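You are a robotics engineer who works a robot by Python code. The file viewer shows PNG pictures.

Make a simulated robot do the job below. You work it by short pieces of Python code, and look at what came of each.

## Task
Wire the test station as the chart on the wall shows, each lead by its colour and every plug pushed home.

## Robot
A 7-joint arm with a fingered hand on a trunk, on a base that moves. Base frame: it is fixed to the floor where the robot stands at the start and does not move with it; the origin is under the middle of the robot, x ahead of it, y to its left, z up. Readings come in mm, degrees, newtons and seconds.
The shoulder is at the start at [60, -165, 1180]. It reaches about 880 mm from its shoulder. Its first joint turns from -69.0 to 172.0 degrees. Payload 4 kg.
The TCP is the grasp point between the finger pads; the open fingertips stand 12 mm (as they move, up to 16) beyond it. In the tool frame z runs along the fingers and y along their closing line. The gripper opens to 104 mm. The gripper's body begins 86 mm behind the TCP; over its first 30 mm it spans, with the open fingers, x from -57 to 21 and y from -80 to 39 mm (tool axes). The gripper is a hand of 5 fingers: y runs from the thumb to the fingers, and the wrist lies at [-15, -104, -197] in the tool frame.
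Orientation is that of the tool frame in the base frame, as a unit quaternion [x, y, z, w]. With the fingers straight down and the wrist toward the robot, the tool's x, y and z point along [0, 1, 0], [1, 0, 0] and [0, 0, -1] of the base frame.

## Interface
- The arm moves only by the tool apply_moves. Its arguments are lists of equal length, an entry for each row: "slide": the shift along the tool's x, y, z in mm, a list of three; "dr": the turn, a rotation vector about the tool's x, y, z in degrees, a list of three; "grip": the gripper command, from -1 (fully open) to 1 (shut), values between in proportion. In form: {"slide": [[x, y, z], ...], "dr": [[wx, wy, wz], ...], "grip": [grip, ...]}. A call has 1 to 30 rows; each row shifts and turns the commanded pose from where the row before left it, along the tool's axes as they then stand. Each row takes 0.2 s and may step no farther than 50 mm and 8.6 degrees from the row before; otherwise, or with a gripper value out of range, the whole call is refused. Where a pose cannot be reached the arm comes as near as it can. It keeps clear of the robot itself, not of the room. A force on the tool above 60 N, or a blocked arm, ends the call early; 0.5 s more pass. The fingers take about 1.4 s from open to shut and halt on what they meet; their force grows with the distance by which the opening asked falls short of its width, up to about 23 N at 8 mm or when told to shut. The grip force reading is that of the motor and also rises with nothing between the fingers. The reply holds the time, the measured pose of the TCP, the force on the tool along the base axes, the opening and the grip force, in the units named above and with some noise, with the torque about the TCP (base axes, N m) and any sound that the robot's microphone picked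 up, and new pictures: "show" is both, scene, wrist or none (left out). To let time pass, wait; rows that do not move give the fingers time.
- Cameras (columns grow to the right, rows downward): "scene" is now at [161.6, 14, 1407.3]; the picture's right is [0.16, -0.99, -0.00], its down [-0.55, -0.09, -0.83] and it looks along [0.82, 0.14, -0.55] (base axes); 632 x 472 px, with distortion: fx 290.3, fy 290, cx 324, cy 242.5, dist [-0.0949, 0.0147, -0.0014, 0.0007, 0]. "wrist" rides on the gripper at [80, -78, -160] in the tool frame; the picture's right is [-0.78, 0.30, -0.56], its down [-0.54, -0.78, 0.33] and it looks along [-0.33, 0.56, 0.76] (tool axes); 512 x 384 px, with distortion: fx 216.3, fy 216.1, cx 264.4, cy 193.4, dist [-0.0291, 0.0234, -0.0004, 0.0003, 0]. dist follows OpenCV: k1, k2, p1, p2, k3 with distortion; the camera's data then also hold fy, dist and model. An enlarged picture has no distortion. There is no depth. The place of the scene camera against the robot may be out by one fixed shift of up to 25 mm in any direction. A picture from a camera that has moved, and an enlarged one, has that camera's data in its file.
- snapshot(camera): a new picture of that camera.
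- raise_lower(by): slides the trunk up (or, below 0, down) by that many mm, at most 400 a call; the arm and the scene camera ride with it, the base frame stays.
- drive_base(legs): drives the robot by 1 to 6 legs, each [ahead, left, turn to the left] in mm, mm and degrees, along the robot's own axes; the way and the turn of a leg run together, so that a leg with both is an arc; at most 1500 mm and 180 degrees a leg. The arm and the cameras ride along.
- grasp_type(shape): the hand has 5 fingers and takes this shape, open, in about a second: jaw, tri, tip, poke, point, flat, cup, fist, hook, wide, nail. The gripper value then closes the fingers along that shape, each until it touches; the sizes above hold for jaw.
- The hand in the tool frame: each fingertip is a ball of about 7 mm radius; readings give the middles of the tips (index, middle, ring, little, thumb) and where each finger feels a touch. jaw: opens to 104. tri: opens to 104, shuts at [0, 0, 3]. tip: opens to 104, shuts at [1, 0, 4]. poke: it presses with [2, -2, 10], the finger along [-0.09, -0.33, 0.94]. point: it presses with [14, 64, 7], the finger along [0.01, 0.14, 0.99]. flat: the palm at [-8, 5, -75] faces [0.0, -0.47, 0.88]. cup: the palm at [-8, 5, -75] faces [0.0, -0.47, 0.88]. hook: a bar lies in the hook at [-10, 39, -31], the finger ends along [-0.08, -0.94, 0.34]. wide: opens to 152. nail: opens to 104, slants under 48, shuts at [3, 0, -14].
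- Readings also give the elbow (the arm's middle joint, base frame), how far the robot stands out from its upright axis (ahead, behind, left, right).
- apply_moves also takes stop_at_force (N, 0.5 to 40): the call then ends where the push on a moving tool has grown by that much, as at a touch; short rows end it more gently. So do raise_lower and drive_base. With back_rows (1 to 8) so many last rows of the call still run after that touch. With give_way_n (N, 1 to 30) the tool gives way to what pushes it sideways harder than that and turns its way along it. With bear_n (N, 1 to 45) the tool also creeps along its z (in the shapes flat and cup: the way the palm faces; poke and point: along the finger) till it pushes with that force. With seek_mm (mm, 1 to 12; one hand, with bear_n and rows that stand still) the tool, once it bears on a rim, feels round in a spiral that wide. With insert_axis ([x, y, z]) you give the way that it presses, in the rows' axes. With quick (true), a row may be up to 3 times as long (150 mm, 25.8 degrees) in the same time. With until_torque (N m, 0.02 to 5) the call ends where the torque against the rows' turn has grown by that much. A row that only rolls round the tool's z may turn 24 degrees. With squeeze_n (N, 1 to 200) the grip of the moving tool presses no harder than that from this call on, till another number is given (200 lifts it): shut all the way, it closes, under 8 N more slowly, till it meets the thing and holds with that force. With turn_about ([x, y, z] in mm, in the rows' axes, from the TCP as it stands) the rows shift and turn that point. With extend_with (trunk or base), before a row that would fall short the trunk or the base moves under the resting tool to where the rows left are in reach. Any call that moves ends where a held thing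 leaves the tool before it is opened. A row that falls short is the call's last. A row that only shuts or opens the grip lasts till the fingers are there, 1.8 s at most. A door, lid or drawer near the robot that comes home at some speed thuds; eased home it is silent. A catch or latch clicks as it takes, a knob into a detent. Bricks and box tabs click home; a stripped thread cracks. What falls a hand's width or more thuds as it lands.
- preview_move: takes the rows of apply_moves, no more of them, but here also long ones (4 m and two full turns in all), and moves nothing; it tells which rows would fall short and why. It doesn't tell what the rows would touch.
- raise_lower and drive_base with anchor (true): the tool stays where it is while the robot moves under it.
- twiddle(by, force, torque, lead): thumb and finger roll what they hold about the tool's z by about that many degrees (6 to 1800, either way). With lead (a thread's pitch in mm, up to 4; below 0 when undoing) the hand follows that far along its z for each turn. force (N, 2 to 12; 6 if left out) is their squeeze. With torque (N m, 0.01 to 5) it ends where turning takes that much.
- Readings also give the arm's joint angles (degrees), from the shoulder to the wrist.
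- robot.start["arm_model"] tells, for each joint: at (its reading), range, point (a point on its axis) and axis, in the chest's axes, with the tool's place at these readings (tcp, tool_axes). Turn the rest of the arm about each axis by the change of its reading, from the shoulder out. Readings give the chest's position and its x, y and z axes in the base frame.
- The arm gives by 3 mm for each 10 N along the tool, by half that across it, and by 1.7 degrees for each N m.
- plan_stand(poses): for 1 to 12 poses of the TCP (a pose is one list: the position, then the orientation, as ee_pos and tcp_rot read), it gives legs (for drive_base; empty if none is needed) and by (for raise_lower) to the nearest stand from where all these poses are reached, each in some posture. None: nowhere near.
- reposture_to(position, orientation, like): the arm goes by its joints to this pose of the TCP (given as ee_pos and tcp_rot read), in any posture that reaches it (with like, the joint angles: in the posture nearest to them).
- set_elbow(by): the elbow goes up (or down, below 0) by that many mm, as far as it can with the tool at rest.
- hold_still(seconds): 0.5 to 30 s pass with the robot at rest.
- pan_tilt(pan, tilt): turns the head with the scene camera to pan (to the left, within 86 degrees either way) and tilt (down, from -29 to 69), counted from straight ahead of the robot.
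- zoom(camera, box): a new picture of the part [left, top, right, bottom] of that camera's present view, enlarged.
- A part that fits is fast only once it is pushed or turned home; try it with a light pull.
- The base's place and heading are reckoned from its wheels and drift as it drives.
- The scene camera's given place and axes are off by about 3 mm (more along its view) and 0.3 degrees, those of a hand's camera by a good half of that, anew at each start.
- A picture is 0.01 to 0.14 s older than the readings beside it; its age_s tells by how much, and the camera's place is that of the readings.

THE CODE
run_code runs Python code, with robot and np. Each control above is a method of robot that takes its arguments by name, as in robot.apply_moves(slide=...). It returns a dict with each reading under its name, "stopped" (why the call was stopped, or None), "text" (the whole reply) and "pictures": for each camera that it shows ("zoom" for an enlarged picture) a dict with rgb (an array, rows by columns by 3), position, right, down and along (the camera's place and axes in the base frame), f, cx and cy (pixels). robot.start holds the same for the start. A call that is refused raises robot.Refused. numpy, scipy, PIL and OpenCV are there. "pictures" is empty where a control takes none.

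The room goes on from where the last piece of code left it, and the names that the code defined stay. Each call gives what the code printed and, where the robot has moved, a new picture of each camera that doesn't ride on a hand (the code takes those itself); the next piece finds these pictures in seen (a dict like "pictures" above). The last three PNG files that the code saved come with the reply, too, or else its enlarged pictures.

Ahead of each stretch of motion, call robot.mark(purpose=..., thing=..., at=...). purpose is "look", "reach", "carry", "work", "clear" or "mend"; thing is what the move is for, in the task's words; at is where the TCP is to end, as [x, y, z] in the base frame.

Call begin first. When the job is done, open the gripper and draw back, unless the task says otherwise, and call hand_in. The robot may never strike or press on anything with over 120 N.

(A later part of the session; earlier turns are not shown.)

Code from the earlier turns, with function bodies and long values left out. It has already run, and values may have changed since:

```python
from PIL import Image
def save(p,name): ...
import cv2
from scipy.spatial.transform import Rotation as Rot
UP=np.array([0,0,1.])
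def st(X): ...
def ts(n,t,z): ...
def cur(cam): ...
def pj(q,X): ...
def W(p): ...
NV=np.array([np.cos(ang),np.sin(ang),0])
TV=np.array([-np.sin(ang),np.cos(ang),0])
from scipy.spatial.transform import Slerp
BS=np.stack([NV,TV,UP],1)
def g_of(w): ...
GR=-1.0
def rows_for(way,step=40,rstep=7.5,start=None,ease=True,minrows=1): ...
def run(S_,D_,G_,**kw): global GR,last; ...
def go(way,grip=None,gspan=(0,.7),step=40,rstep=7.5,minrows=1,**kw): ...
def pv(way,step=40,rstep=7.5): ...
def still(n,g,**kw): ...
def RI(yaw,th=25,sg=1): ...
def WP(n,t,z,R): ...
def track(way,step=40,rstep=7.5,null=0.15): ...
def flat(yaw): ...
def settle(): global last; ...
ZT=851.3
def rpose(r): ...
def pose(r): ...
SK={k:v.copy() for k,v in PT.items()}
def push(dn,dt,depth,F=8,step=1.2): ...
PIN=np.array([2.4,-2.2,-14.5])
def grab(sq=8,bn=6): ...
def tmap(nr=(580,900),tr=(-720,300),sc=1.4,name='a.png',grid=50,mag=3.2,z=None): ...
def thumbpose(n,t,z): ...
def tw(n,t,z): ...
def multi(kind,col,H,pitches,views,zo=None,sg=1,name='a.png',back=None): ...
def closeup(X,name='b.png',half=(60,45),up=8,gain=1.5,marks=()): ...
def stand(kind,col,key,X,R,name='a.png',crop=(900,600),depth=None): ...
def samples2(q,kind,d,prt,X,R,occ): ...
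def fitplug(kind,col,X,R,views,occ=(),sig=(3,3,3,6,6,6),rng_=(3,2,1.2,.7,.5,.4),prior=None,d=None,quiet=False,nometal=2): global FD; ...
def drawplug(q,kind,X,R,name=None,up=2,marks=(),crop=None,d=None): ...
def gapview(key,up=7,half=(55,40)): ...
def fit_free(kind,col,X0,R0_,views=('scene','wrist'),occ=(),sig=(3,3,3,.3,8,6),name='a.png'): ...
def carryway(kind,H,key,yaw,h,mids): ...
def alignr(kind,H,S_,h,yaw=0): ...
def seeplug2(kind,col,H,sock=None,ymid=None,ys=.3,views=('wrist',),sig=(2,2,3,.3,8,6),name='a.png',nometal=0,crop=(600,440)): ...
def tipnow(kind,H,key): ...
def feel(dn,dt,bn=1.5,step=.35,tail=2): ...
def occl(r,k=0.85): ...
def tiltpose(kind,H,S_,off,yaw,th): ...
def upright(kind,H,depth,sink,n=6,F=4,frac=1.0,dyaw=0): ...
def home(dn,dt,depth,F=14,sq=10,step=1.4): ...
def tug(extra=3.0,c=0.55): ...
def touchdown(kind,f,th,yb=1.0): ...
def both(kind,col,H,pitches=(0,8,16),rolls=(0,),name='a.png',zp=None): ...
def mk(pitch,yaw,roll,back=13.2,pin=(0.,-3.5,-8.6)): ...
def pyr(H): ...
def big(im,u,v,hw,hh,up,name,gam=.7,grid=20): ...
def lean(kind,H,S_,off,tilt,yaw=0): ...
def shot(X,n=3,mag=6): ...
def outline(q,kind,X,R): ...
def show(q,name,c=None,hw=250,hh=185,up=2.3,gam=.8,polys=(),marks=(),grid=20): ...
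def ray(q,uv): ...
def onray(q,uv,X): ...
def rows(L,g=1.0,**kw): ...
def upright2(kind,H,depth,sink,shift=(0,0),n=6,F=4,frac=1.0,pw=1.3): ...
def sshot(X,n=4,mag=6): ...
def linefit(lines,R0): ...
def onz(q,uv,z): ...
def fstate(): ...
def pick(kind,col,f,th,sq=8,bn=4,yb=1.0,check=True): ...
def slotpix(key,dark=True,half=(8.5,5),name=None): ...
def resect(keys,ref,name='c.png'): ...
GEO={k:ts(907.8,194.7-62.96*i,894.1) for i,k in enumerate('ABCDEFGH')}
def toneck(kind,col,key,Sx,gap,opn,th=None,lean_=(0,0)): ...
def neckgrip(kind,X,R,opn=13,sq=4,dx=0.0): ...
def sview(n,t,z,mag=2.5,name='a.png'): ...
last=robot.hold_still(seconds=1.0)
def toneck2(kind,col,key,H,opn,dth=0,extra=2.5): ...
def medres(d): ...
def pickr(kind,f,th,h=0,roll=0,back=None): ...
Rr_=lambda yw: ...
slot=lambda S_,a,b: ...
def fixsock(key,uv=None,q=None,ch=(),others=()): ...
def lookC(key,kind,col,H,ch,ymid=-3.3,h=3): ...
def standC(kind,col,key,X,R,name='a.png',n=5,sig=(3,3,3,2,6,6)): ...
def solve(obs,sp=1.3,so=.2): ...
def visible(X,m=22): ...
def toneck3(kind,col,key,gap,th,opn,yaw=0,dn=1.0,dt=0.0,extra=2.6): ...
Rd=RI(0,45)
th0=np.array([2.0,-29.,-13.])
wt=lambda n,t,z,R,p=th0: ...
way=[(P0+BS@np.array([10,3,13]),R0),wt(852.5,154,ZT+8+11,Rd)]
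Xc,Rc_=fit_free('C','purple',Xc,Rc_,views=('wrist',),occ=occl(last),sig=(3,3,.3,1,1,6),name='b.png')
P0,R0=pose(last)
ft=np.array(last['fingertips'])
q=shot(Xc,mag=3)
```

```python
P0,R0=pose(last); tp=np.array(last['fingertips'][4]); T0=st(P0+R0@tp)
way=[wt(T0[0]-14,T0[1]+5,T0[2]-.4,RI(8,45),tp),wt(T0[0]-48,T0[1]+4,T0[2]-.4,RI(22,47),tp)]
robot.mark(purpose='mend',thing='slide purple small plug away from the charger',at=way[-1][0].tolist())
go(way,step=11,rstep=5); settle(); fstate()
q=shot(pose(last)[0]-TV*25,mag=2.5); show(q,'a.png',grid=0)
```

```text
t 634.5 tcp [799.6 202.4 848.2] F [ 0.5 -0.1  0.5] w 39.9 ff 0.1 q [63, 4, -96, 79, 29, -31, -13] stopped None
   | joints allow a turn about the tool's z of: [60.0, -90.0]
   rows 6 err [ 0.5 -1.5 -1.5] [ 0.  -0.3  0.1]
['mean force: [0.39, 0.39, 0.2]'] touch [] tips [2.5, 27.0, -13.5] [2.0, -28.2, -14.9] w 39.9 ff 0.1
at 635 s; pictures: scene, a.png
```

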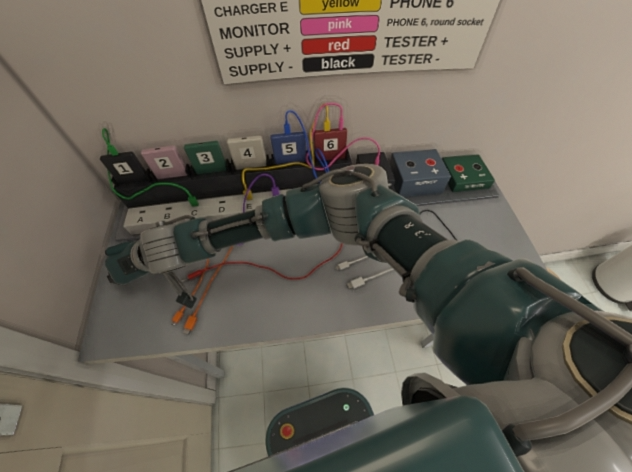

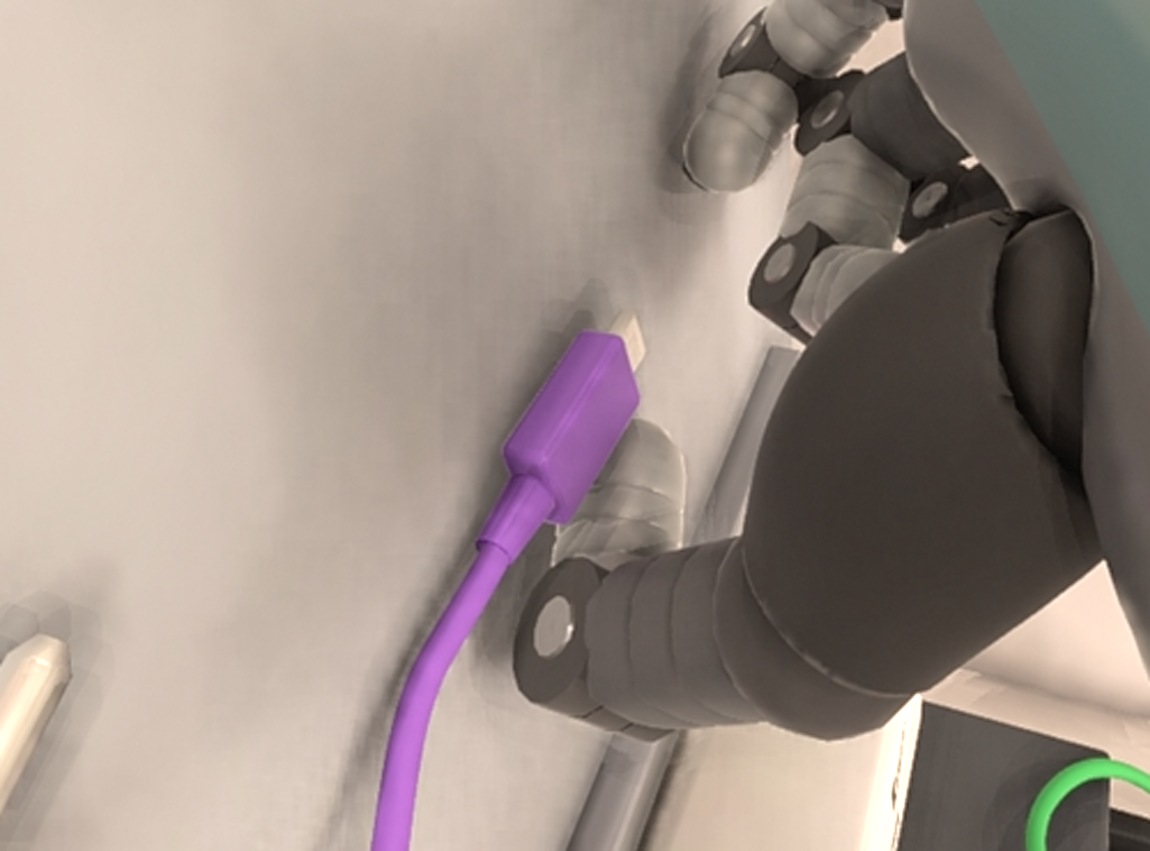

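```python
Xc,Rc_=fit_free('C','purple',ts(786,186,854.6),flat(90),views=('wrist',),occ=occl(last),sig=(6,6,.3,1,1,10),name='b.png')
Xc,Rc_=fit_free('C','purple',Xc,Rc_,views=('wrist',),occ=occl(last),sig=(3,3,.3,1,1,6),name='b.png')
fp=(*st(Xc)[:2],np.degrees(np.arctan2((BS.T@Rc_)[1,0],(BS.T@Rc_)[0,0])))
P0,R0=pose(last); wh=pickr('C',fp,6,15,0,back=14.5)
way=[(P0+BS@np.array([3,0,16]),Slerp([0,1],Rot.from_matrix([R0,wh[1]]))(.08).as_matrix()),wh]
track(way); pv(way)
```

```text
fit d [-11.3   0.1   0.    0.2   0.   -5. ] n 64 med 0.60 px
purple C [785.9 174.7 854.6] yaw 85.0 pitch -0.0 roll 0.2
fit d [-0.3  0.2  0.2 -0.4 -0.1  0.3] n 70 med 0.55 px
purple C [785.7 174.4 854.8] yaw 85.3 pitch 0.1 roll -0.2
0 [800. 202. 848.] [ 62.   4. -94.  79.  29. -32. -15.] e0 0 wr [ 723.   59. 1002.] el [ 709. -254. 1069.]
3 [803. 202. 864.] [ 52.   2. -80.  82.  15. -45.  -2.] e0 0 wr [ 704.   71. 1016.] el [ 677. -249. 1023.]
6 [802. 199. 864.] [ 44.  -3. -72.  81.   2. -56.  17.] e0 0 wr [ 684.   89. 1019.] el [ 643. -228.  993.]
9 [799. 192. 863.] [ 41.  -7. -69.  79.  -6. -68.  36.] e0 0 wr [ 671.  108. 1027.] el [ 625. -206.  985.]
12 [795. 181. 862.] [ 41. -10. -67.  77.  -8. -79.  56.] e0 0 wr [ 668.  124. 1037.] el [ 619. -189.  988.]
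15 [790. 166. 860.] [ 42. -12. -65.  76.  -5. -90.  74.] e0 0 wr [ 675.  132. 1049.] el [ 619. -179.  993.]
17 [787. 159. 859.] [ 43. -12. -66.  75.  -1. -94.  83.] e0 0 wr [ 680.  132. 1053.] el [ 624. -179.  998.]
17 rows: every row is in reach
fingertips at the last pose, as now bent (base frame): [[737.0, 379.0, 874.0], [709.0, 358.0, 907.0], [710.0, 341.0, 912.0], [711.0, 329.0, 918.0], [683.0, 368.0, 876.0]]
at 635 s; pictures: scene, b.png
```

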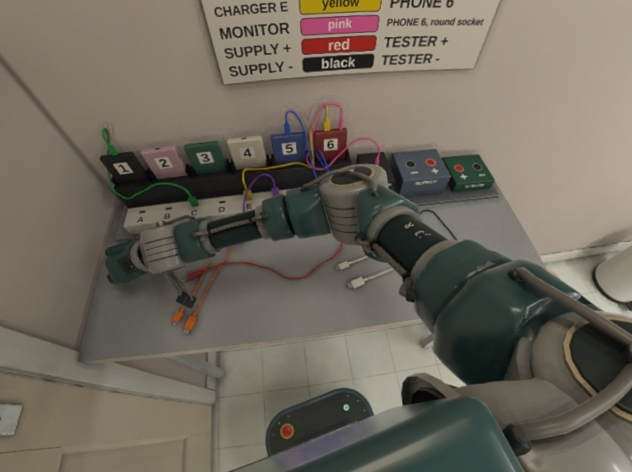

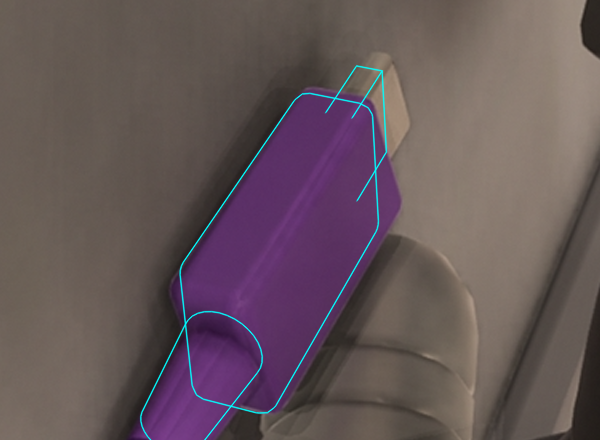

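```python
way=[(P0+BS@np.array([7,1,2]),R0),(P0+BS@np.array([8,-2,18]),Slerp([0,1],Rot.from_matrix([R0,wh[1]]))(.1).as_matrix()),wh]
robot.mark(purpose='reach',thing='purple small plug',at=wh[0].tolist())
S_,D_,PP,RR=rows_for(way,14,8); n=len(S_)
G_=GR+(g_of(21)-GR)*np.clip((np.arange(n)+1-3)/6,0,1); run(S_,D_,G_); settle()
Xc,Rc_=fit_free('C','purple',ts(787,175,854.6),flat(85),views=('wrist',),occ=occl(last),sig=(6,6,.3,1,1,10),name='b.png')
Xc,Rc_=fit_free('C','purple',Xc,Rc_,views=('wrist',),occ=occl(last),sig=(3,3,.3,1,1,6),name='b.png')
P0,R0=pose(last); print('pin in plug frame',Rc_.T@(P0+R0@PIN-Xc)); save(cur('wrist'),'a.png')
```

```text
t 638.9 tcp [786.3 161.4 859. ] F [-0.  -0.5 -0.2] w 21.8 ff 0.0 q [59, -8, -85, 75, 20, -91, 100] stopped None
   | joints allow a turn about the tool's z of: [40.0, -90.0]
fit d [ 4.3  0.2  0.1  0.4  0.4 -0.6] n 108 med 0.56 px
purple C [787.2 179.3 854.7] yaw 84.4 pitch -0.4 roll 0.4
fit d [ 0.   0.   0.1  0.4  0.3 -0.1] n 109 med 0.51 px
purple C [787.2 179.4 854.7] yaw 84.3 pitch -0.7 roll 0.8
pin in plug frame [-17.7   0.2  18.9]
at 639 s; pictures: scene, b.png, a.png
```

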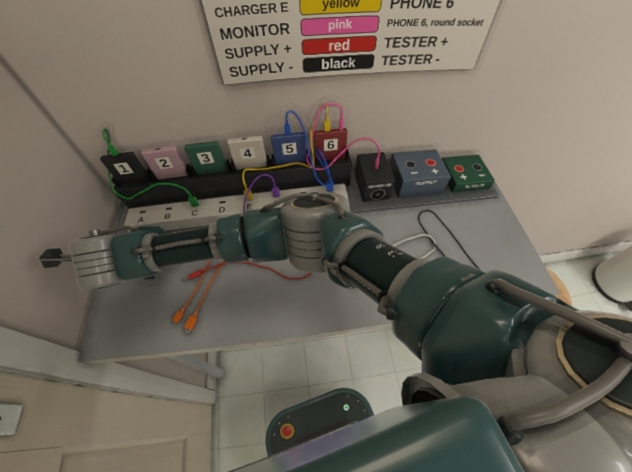

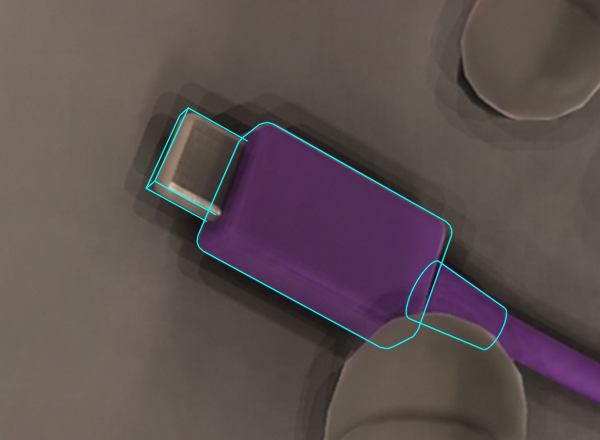

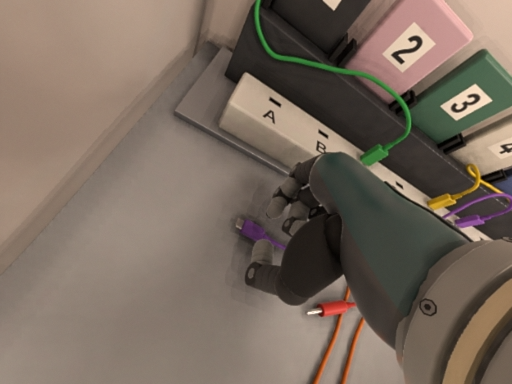

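```python
fp=(787.2,179.4,84.3)
def pick2(kind,f,th,sq,bn,back=None,roll=0,yb=1.0):
    w=pickr(kind,f,th,5,roll,back); w=(w[0]+w[1][:,1]*yb,w[1])
    go([w],step=14)
    rows([(0,0,-1.6)]*6,g=GR,stop_at_force=2.2)
    t=last.get('touch'); print('touch after descent',t,'pin',st(pose(last)[0]+pose(last)[1]@PIN))
    if t and any(x is not None and (abs(x[1])>28 or x[2]<-25) for x in t): print('!! finger rests on something'); return False
    R=rpose(last)[1]; still(3,1.0,squeeze_n=sq,bear_n=bn,insert_axis=(R.T@-UP).tolist()); fstate(); return True
robot.mark(purpose='reach',thing='purple small plug',at=pickr('C',fp,6,0,0,14.5)[0].tolist())
if pick2('C',fp,6,6.5,2.2,back=14.5):
    robot.mark(purpose='carry',thing='purple small plug to phone 3',at=(GEO['P3']+UP*30).tolist())
    rows([(0,0,3),(0,0,6),(0,-2,9)]); settle(); fstate()
    Hp=seeplug2('C','purple',mk(7,0,3,back=14.5,pin=(2,-3.3,-11)),ys=0,sig=(2,2,3,1,6,3)); print(pyr(Hp))
```

```text
t 639.9 tcp [788.9 162.9 847.9] F [0.4 0.3 0.5] w 21.8 ff 0.0 q [58, -9, -85, 73, 19, -90, 101] stopped None
   | joints allow a turn about the tool's z of: [40.0, -80.0]
   rows 1 err [ 0.  -0.8 -1.1] [ 0.1 -0.2 -0.3]
t 641.7 tcp [788.  163.2 842. ] F [-0.2 -1.4 -0.1] w 21.5 ff 0.1 q [58, -9, -86, 72, 19, -89, 101] stopped stopped in row 6: the force on the tool changed by as much as was asked; the commanded pose now lies on the row's line, as far along as the tool got
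   | joints allow a turn about the tool's z of: [30.0, -80.0]
   | stopped in row 6: the force on the tool changed by as much as was asked; the commanded pose now lies on the row's line, as far along as the tool got
touch after descent None pin [785.8 164.2 856.7]
t 643.8 tcp [788.2 164.2 843.3] F [ 0.2 -0.2  2. ] w 8.5 ff 6.6 q [58, -9, -86, 72, 19, -89, 101] stopped None
   | mean force: [0.65, 0.09, 2.24]
   | touch: [[2.2, 7.7, -10.4], -, -, -, [3.1, -7.5, -14.9]]
   | joints allow a turn about the tool's z of: [30.0, -80.0]
['mean force: [0.65, 0.09, 2.24]'] touch [[2.2, 7.7, -10.4], [3.1, -7.5, -14.9]] tips [4.3, 9.8, -14.1] [3.0, -12.2, -15.3] w 8.5 ff 6.6
t 644.8 tcp [788.7 160.4 860.1] F [-0.   0.2 -0.7] w 8.1 ff 6.9 q [60, -9, -86, 74, 21, -91, 102] stopped None
   | touch: [[2.1, 5.2, -11.3], -, -, -, [2.8, -6.5, -15.1]]
   | joints allow a turn about the tool's z of: [40.0, -90.0]
['mean force: [-0.11, 0.37, 0.0]'] touch [[1.6, 4.7, -12.4], [3.1, -7.3, -14.5]] tips [4.3, 9.8, -14.1] [1.1, -12.8, -16.1] w 8.1 ff 6.6
fit d [-0.3 -0.1 -1.9  0.7  5.6 -0.9] n 93 med 0.76 px
in tool [ 16.3  -3.3 -11.1] at pinch [  2.3  -3.2 -11.5] axis [57.3 -0.6  1.4] tip in tool [ 22.7  -3.4 -11. ] | tip [787.3 182.3 873.3] axis n,t deg [ 5.2 56.9] 
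[ 1.4 -0.6  3.7]
at 645 s; pictures: scene, a.png
```

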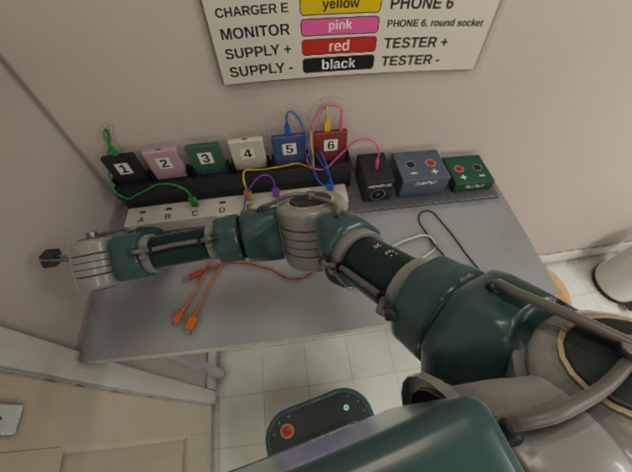

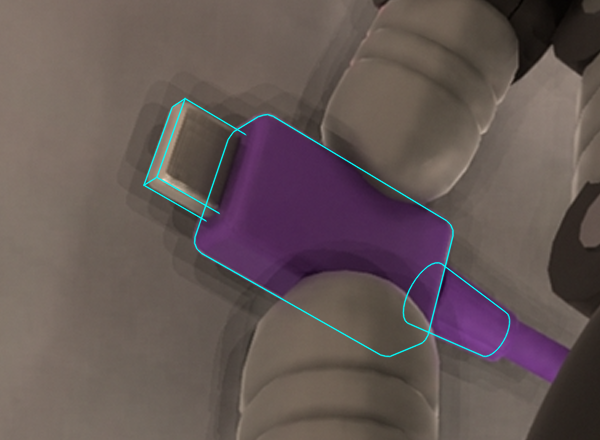

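```python
P0,R0=pose(last)
w3=lean('C',Hp,GEO['P3'],(-10,0,22),25)
sl=Slerp([0,1],Rot.from_matrix([R0,w3[1]]))
way=[WP(795,135,935,sl(.18).as_matrix()),WP(830,85,1020,sl(.55).as_matrix()),WP(900,40,1060,sl(.88).as_matrix()),w3]
track(way); pv(way)
go(way,step=28,rstep=7); settle(); fstate()
Hp2=seeplug2('C','purple',Hp,GEO['P3'],ys=0,sig=(2,2,3,1,6,3)); print(pyr(Hp2))
save(cur('wrist'),'b.png'); sview(940,-20,980,mag=2.8,name='c.png'); print([(k,visible(GEO[k])) for k in 'ABD'])
```

```text
0 [789. 161. 860.] [ 60.  -8. -86.  74.  21. -91. 101.] e0 0 wr [ 680.  136. 1054.] el [ 682. -185. 1066.]
3 [800. 134. 919.] [ 68.  -3. -90.  86.  22. -94.  89.] e0 0 wr [ 666.  109. 1097.] el [ 712. -208. 1107.]
6 [818. 105. 974.] [ 77.   3. -95.  97.  21. -92.  75.] e0 0 wr [ 661.   70. 1129.] el [ 738. -240. 1156.]
9 [ 845.   79. 1015.] [ 83.  11. -98. 105.  17. -84.  57.] e0 0 wr [ 674.   23. 1147.] el [ 751. -285. 1190.]
12 [ 884.   53. 1048.] [ 85.  21. -98. 109.  13. -68.  36.] e0 0 wr [ 710.  -32. 1160.] el [ 752. -346. 1205.]
15 [ 960.   29. 1054.] [ 85.  30. -97. 101.  13. -42.  12.] e0 0 wr [ 794.  -83. 1152.] el [ 743. -396. 1204.]
16 [ 980.   25. 1053.] [ 84.  30. -97.  98.  14. -37.   7.] e0 0 wr [ 816.  -92. 1150.] el [ 741. -400. 1201.]
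16 rows: every row is in reach
fingertips at the last pose, as now bent (base frame): [[916.0, 303.0, 1055.0], [888.0, 278.0, 1087.0], [891.0, 276.0, 1104.0], [891.0, 276.0, 1117.0], [923.0, 280.0, 1057.0]]
t 649.8 tcp [ 978.9   27.1 1053.1] F [-0.4  0.2 -0.9] w 8.0 ff 6.8 q [98, 26, -114, 98, 8, -35, 28] stopped None
   | touch: [[3.1, 4.6, -12.7], -, -, -, [2.7, -7.4, -14.9]]
   | joints allow a turn about the tool's z of: [210.0, -30.0]
   rows 17 err [-0.6  2.3  0.6] [-0.1  0.2  0. ]
['mean force: [0.43, 0.16, -0.18]'] touch [[3.9, 5.4, -13.0], [3.1, -7.3, -15.0]] tips [4.3, 9.8, -14.1] [2.2, -13.5, -14.7] w 8.0 ff 6.9
fit d [-0.   0.6 -0.2  0.6  3.9  0.5] n 89 med 0.53 px
in tool [ 16.3  -2.7 -11.3] at pinch [  3.5  -2.8 -10.8] axis [57.2  0.2 -2.5] tip in tool [ 22.7  -2.7 -11.6] | tip [ 958.6   23.6 1037.8] axis n,t deg [-27.9   0.5] ('tip-socket', array([-11.2,   2.7,  22.9]))
[-2.5  0.2  4.3]
[('A', np.True_), ('B', np.True_), ('D', np.False_)]
at 650 s; pictures: scene, a.png, b.png, c.png
```

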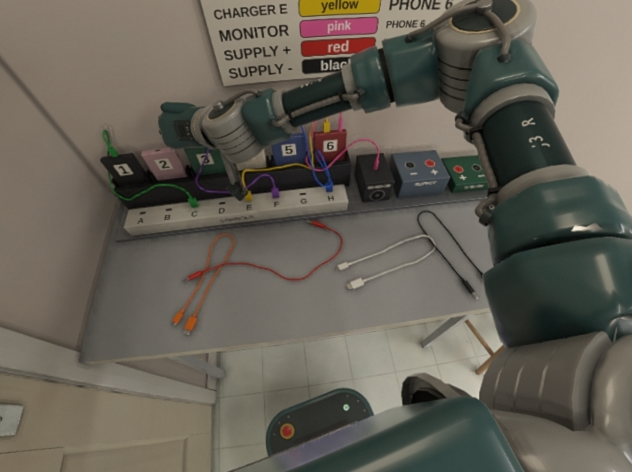

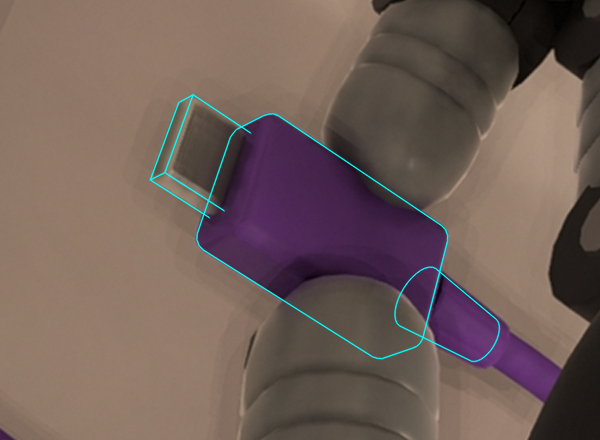

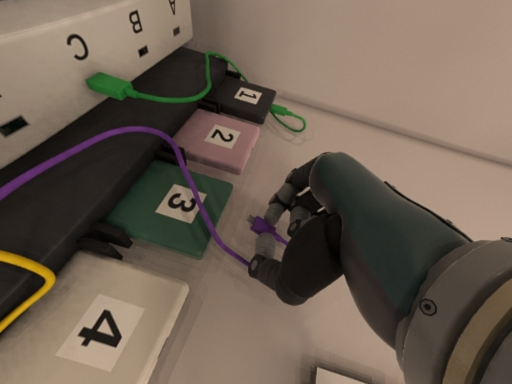

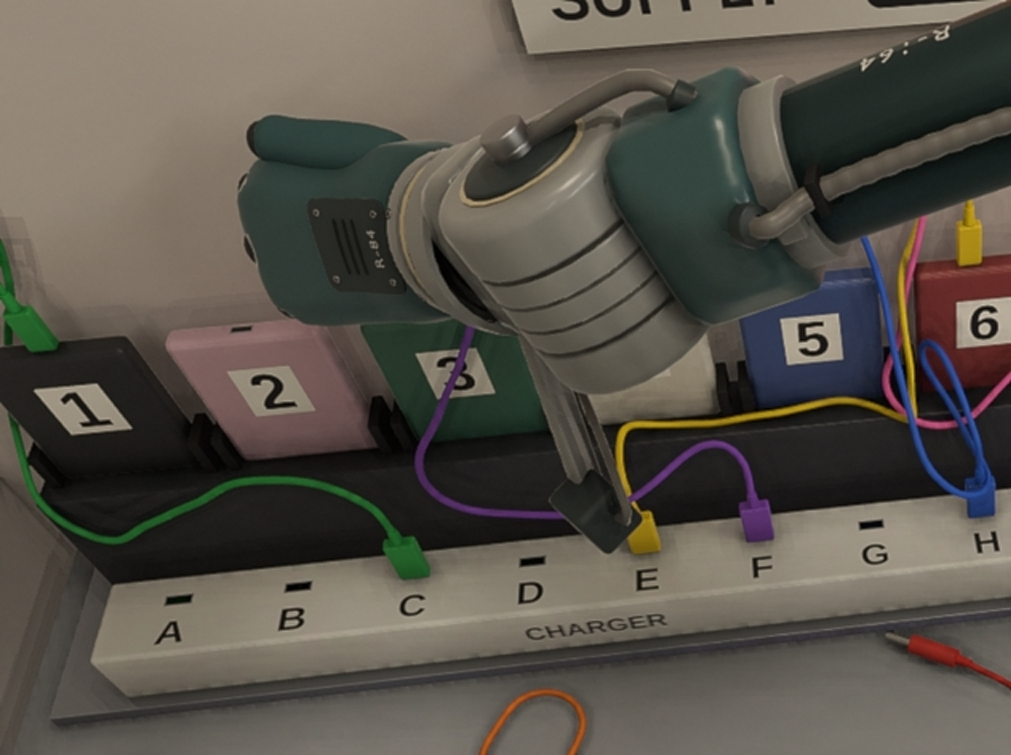

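```python
Hp=Hp2
q=shot(GEO['P3'],n=4); show(q,'a.png',c=pj(q,GEO['P3']),hw=100,hh=75,up=5.6,marks=[GEO['P3']],grid=10)
q4=shot(GEO['P4'],n=4); show(q4,'b.png',c=pj(q4,GEO['P4']),hw=130,hh=100,up=4.4,marks=[GEO['P4']],grid=20)
print(pj(q,GEO['P3']),pj(q4,GEO['P4']))
qs=sshot(GEO['P2']-UP*25); show(qs,'c.png',c=pj(qs,GEO['P2']-UP*25),hw=130,hh=100,up=4.4,marks=[GEO['P2']],grid=20)
```

```text
[256.9 191.1] [255.7 192.5]
at 650 s; pictures: a.png, b.png, c.png
```

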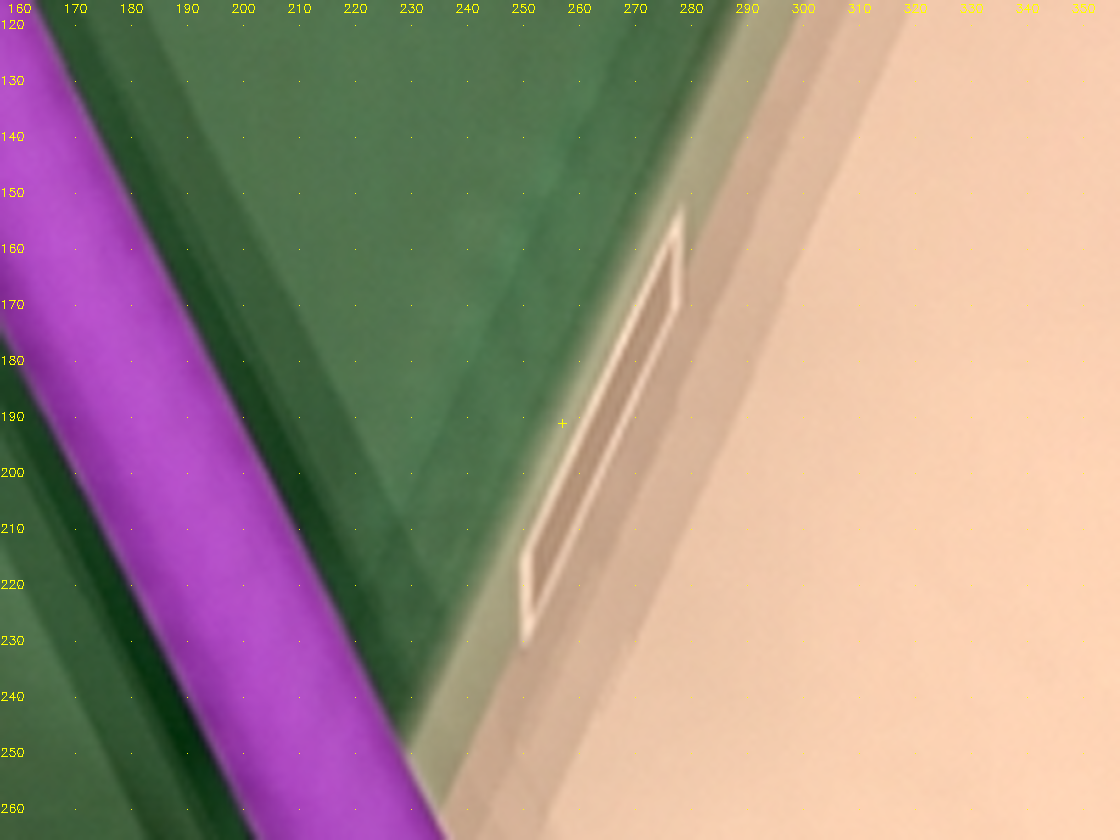

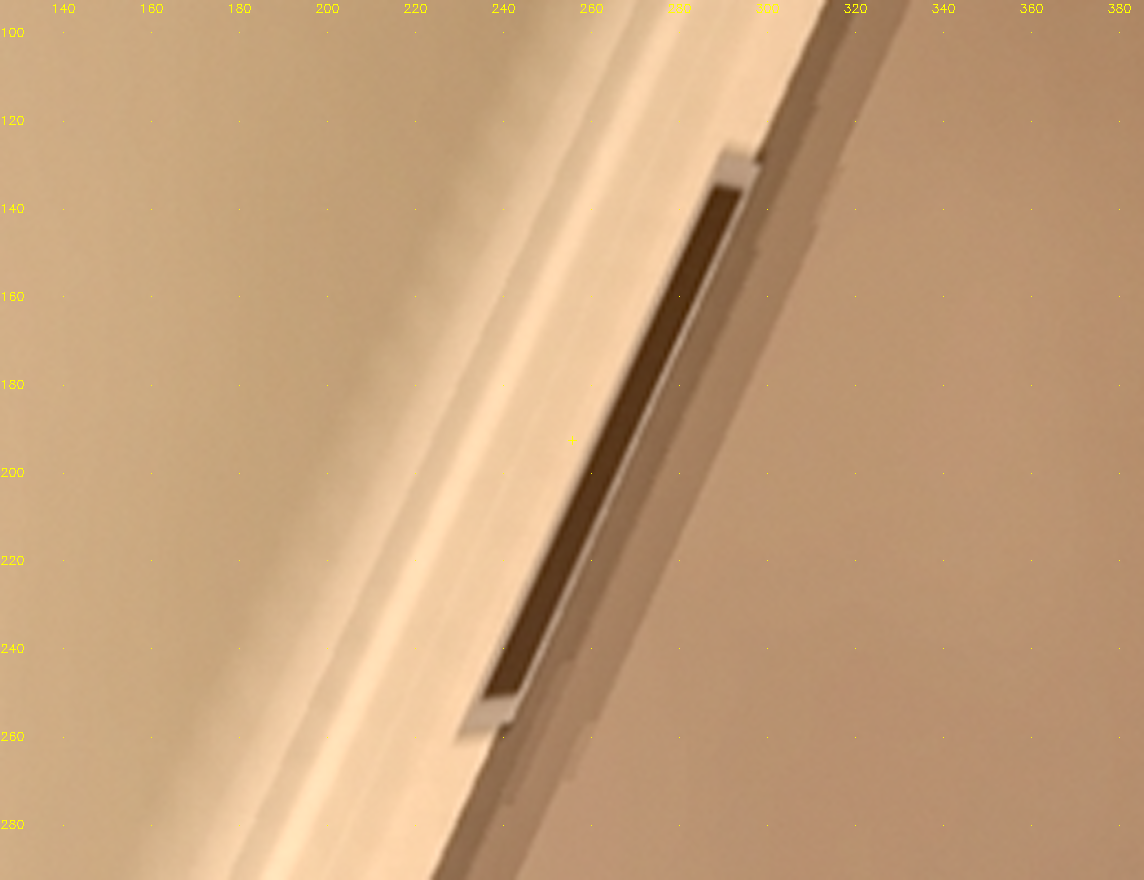

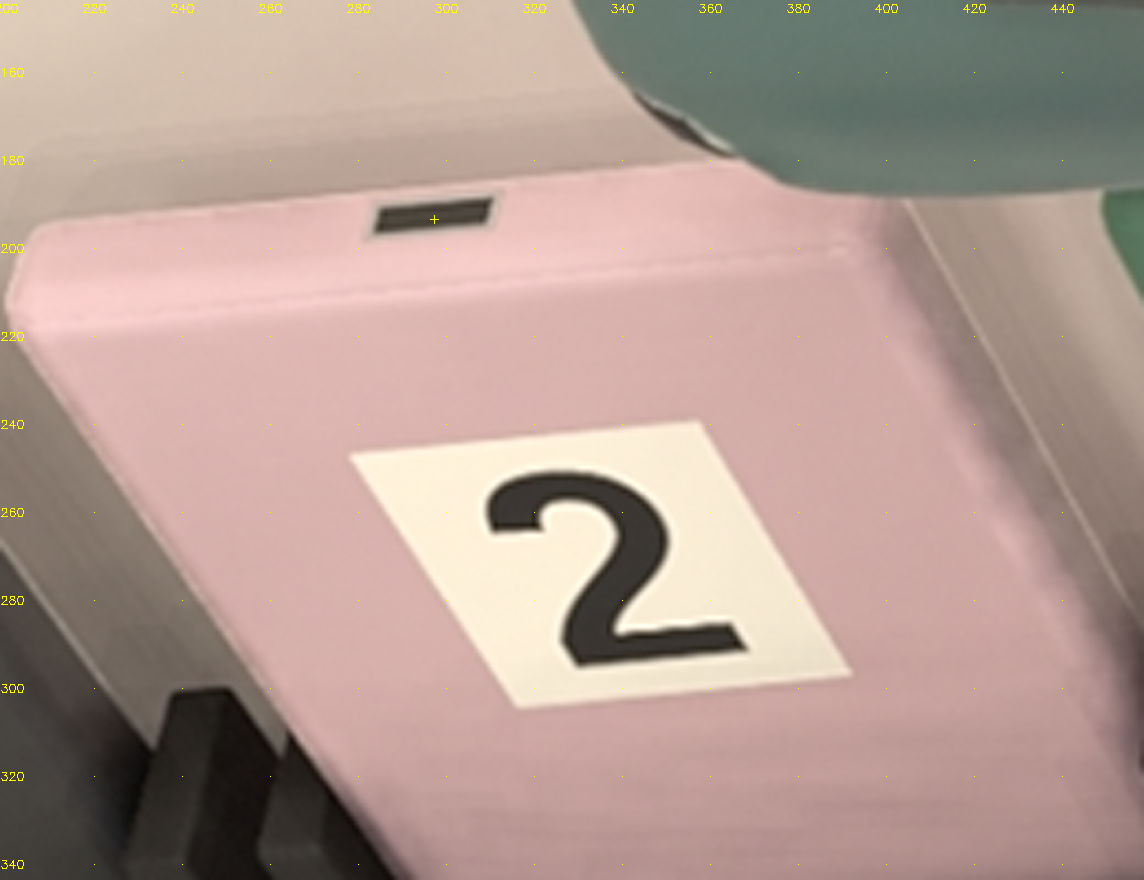

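```python
SK['P3']=GEO['P3'].copy()
x=fixsock('P3',(264.0,191.8),q,ch=('B','A'),others=[(q4,(265.2,193.0),GEO['P4'])]); xs=x.copy()
def corner(G,shift,n=2,win=9,cam='wrist'):
    qq=shot(G+shift,n=n); g=np.asarray(qq['rgb'],np.float32).mean(2); p=pj(qq,G+shift).astype(np.float32).reshape(1,1,2)
    for w_ in (22,win): p=cv2.cornerSubPix(cv2.GaussianBlur(g,(0,0),1.2),p.copy(),(w_,w_),(2,2),(3,60,.005))
    uv=p[0,0]; u,v=np.round(uv).astype(int); c=cv2.copyMakeBorder(np.asarray(qq['rgb']).astype(np.uint8),60,60,60,60,0)[v:v+120,u:u+120].copy(); c=cv2.resize(c,None,fx=2,fy=2); cv2.drawMarker(c,(121,121),(255,0,0),0,8)
    return qq,uv,c
ims=[]
for uv in ((278,246.5),(357.5,239),(392.5,296.7),(316,304.5)):
    o,d=ray(qs,uv); G=o+d*((964.0-o@NV)/(d@NV))
    qq,p,c=corner(G,xs); ims.append(c)
    o2,d2=ray(qq,p); o2=o2-xs
    A=[np.eye(3)-np.outer(d,d),np.eye(3)-np.outer(d2,d2)]; Xt=np.linalg.solve(A[0]+A[1],A[0]@o+A[1]@o2)
    print(st(Xt-GEO['P2']),np.linalg.norm(A[0]@(Xt-o)),'| wrist ray on n=964:',st(o2+d2*((964.0-o2@NV)/(d2@NV))-GEO['P2']))
Image.fromarray(np.hstack(ims)).save('a.png')
```

```text
shift [-0.1  0.3  1. ] res [[0.02, 0.04, 0.11], [-0.03, 0.06, 0.04], [-0.04, -0.04, -0.07], [0.05, -0.08, -0.1]]
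[ -6.7  15.2 -18.4] 0.1007096978859374 | wrist ray on n=964: [ -5.6  16.6 -18.8]
[ -6.5 -14.7 -18.5] 0.10902699302255746 | wrist ray on n=964: [ -5.6 -13.6 -18.9]
[ -6.8 -14.9 -48.4] 0.12147795517976008 | wrist ray on n=964: [ -5.6 -13.6 -49.1]
[ -6.8  15.3 -48.5] 0.0399416518924484 | wrist ray on n=964: [ -5.6  16.7 -49.1]
at 650 s; pictures: c.png, a.png
```

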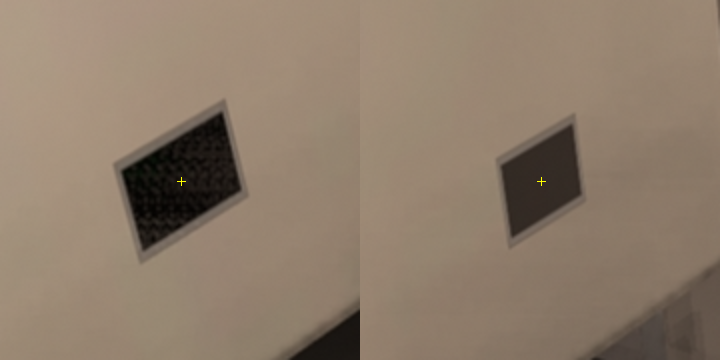

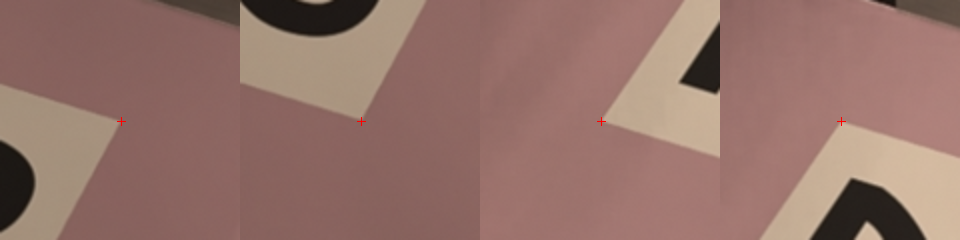

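```python
GEO['P1']=SK['P1'].copy()
LM={(k,i):GEO[k]+BS@np.array([-6.7,t,z]) for k in ('P2','P3','P4','P5') for i,(t,z) in enumerate(((15.1,-18.45),(-14.9,-18.45),(-14.9,-48.45),(15.1,-48.45)))}
def lmfix(phones,x0,ch=(),name='c.png'):
    obs=[];ims=[];nm=[]
    for (k,i),G in LM.items():
        if k in phones and visible(G+x0,26):
            qq,uv,c=corner(G,x0,n=1); obs.append((qq,uv,G)); ims.append(c); nm.append((k,i))
    for k in ch:
        if visible(GEO[k]+x0):
            SK[k]=GEO[k]+x0; o=slotpix(k); obs.append((o[0],o[1],GEO[k])); ims.append(cv2.resize(o[2],(240,240))); nm.append(k)
    rays=[ray(o[0],o[1]) for o in obs]; Ms=[np.eye(3)-np.outer(d,d) for c,d in rays]; bs=[M@(c-o[2]) for M,(c,d),o in zip(Ms,rays,obs)]
    x=x0.copy()
    for s in (2,1,.5,.3,.25):
        r=np.array([np.linalg.norm(M@x-b) for M,b in zip(Ms,bs)]); w=1/(1+(r/s)**2)**2
        x=np.linalg.solve(sum(wi*M for wi,M in zip(w,Ms))+np.eye(3)*.005,sum(wi*b for wi,b in zip(w,bs))+.005*x0)
    r=np.array([np.linalg.norm(M@x-b) for M,b in zip(Ms,bs)]); print('shift',st(x),dict(zip(map(str,nm),np.round(r,2).tolist())))
    while len(ims)%5: ims.append(ims[0]*0)
    Image.fromarray(np.vstack([np.hstack(ims[i:i+5]) for i in range(0,len(ims),5)])).save(name); return x,obs,nm
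x,obs,nm=lmfix(('P2','P3','P4'),xs)
for (qq,uv,G),k in zip(obs,nm):
    o,d=ray(qq,uv); o=o-xs; Xp=o+d*((G-o)@NV/(d@NV)); print(k,st(Xp-G))
```

```text
shift [-0.4  0.3  1. ] {"('P2', 0)": 0.08, "('P2', 1)": 0.09, "('P2', 2)": 0.07, "('P2', 3)": 0.01, "('P3', 0)": 0.07, "('P3', 1)": 0.06, "('P3', 2)": 0.04, "('P3', 3)": 0.12, "('P4', 0)": 0.12, "('P4', 2)": 0.13, "('P4', 3)": 0.12}
('P2', 0) [-0.   0.3  0. ]
('P2', 1) [ 0.   0.2 -0.1]
('P2', 2) [-0.   0.2 -0.1]
('P2', 3) [-0.   0.3 -0.1]
('P3', 0) [ 0.   0.2 -0. ]
('P3', 1) [-0.   0.1 -0. ]
('P3', 2) [-0.   0.2 -0.1]
('P3', 3) [-0.   0.3 -0.1]
('P4', 0) [-0.  -0.1 -0.2]
('P4', 2) [ 0.  -0.  -0.3]
('P4', 3) [-0.   0.  -0.2]
at 650 s; pictures: c.png
```

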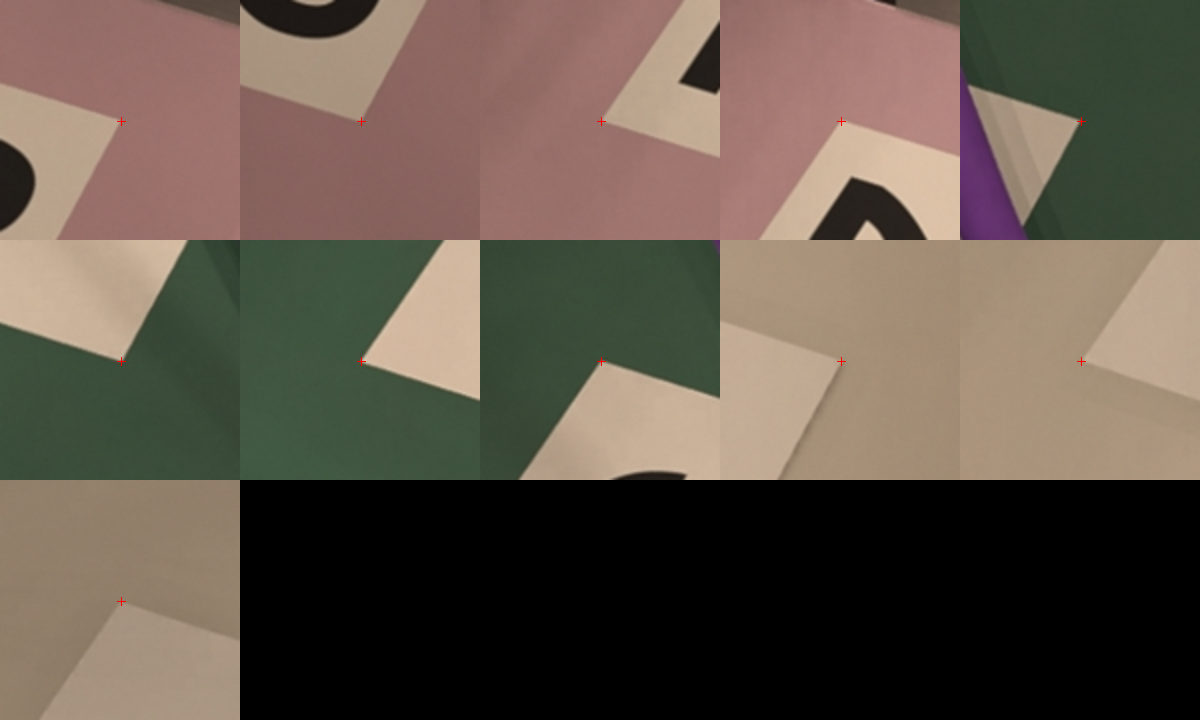

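```python
for k in LM: LM[k]=LM[k]+NV*-.3
Hp=seeplug2('C','purple',Hp,SK['P3'],ymid=-3.2,ys=.25,sig=(2,2,3,1,6,3)); print(pyr(Hp))
way=[lean('C',Hp,SK['P3'],(-3,0,13),14),lean('C',Hp,SK['P3'],(0,0,3.2),5)]
track(way); pv(way+[lean('C',Hp,SK['P3'],(0,0,-4),0)])
```

```text
fit d [ 0.4 -0.6 -0.9  0.8  0.7 -0.4] n 87 med 0.48 px
in tool [ 16.7  -3.2 -12.3] at pinch [  3.5  -3.2 -11.5] axis [57.2 -0.2 -3.2] tip in tool [ 23.1  -3.2 -12.6] | tip [ 957.6   23.  1038. ] axis n,t deg [-28.5   0.1] ('tip-socket', array([-12.2,   1.9,  22. ]))
[-3.2 -0.2  5.1]
0 [ 979.   27. 1053.] [  94.   28. -110.   97.    9.  -35.   23.] e0 0 wr [ 816.  -90. 1151.] el [ 748. -387. 1252.]
3 [ 983.   25. 1049.] [ 76.  30. -96.  98. -16. -39.  16.] e0 0 wr [ 801.  -96. 1095.] el [ 736. -403. 1163.]
5 [ 983.   25. 1042.] [ 68.  30. -90.  96. -31. -39.  15.] e0 0 wr [ 796.  -96. 1062.] el [ 723. -403. 1120.]
5 rows: every row is in reach
fingertips at the last pose, as now bent (base frame): [[919.0, 301.0, 1030.0], [881.0, 273.0, 1041.0], [875.0, 268.0, 1056.0], [869.0, 266.0, 1068.0], [926.0, 279.0, 1032.0]]
at 650 s; pictures: scene, a.png
```

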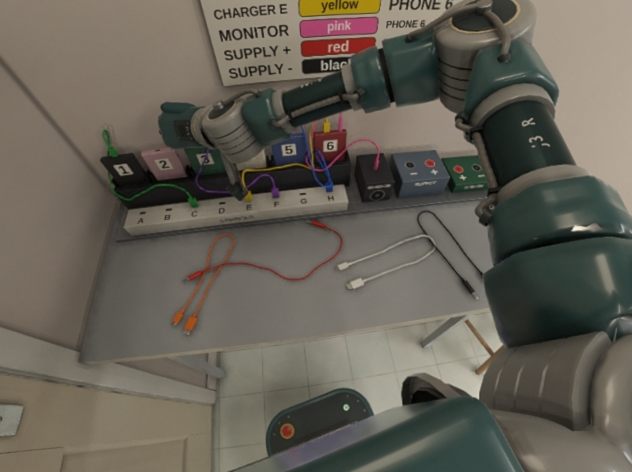

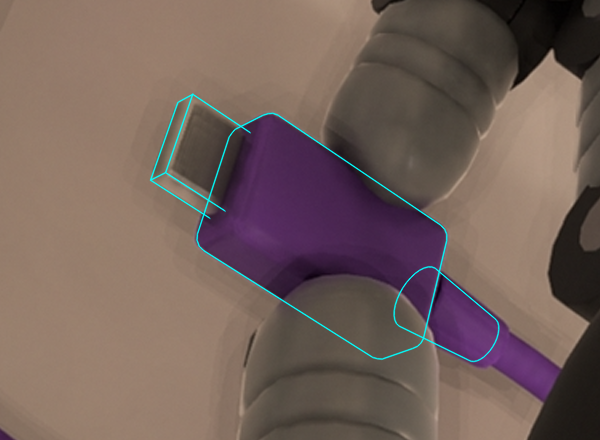

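```python
go(way,step=9,rstep=5.5); settle(); fstate()
xs,_,_=lmfix(('P2','P3','P4'),xs); SK['P3']=GEO['P3']+xs
def reH(H,roll=None):
    p=pyr(H); 
    if roll is not None: p[2]=roll
    return (H[0],Rot.from_euler('YZX',[-p[0],p[1],p[2]],degrees=True).as_matrix())
Hp=seeplug2('C','purple',reH(Hp,3.5),SK['P3'],ymid=-3.2,ys=.25,sig=(2,2,3,1,6,3),name='b.png'); print(pyr(Hp))
q=shot(SK['P3']+UP*10,n=5); P0,R0=pose(last); drawplug(q,'C',P0+R0@Hp[0],R0@Hp[1],'a.png',up=4,crop=(1140,880),marks=[SK['P3']])
```

```text
t 651.9 tcp [ 982.4   23.5 1040.9] F [0.1 0.3 0.8] w 8.0 ff 6.4 q [82, 28, -110, 96, -32, -46, 32] stopped None
   | touch: [[2.5, 4.9, -12.2], -, -, -, [2.8, -6.5, -14.4]]
   | joints allow a turn about the tool's z of: [180.0, -220.0]
   rows 5 err [-0.3 -1.8 -0.9] [-0.1 -0.1 -0.1]
['mean force: [0.17, -0.01, -0.01]'] touch [[2.8, 5.1, -13.3], [1.5, -6.5, -14.9]] tips [4.3, 9.8, -14.1] [2.2, -13.5, -14.7] w 8.0 ff 6.2
shift [ 0.1 -1.1  0.1] {"('P2', 0)": 0.06, "('P2', 1)": 0.07, "('P2', 2)": 0.03, "('P2', 3)": 0.05, "('P3', 0)": 1.13, "('P3', 1)": 0.05, "('P3', 2)": 0.05, "('P3', 3)": 0.16, "('P4', 0)": 0.1, "('P4', 3)": 1.62}
fit d [-0.   0.1  0.4  1.4 -1.3  0.5] n 90 med 0.49 px
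in tool [ 16.7  -3.1 -11.9] at pinch [  2.2  -3.2 -11.4] axis [57.3  0.3 -1.9] tip in tool [ 23.1  -3.1 -12.1] | tip [ 970.1   19.3 1018.2] axis n,t deg [-3.7  0.4] ('tip-socket', array([ 0.1, -0.5,  3.1]))
[-1.9  0.3  4.9]
at 652 s; pictures: scene, c.png, b.png, a.png
```

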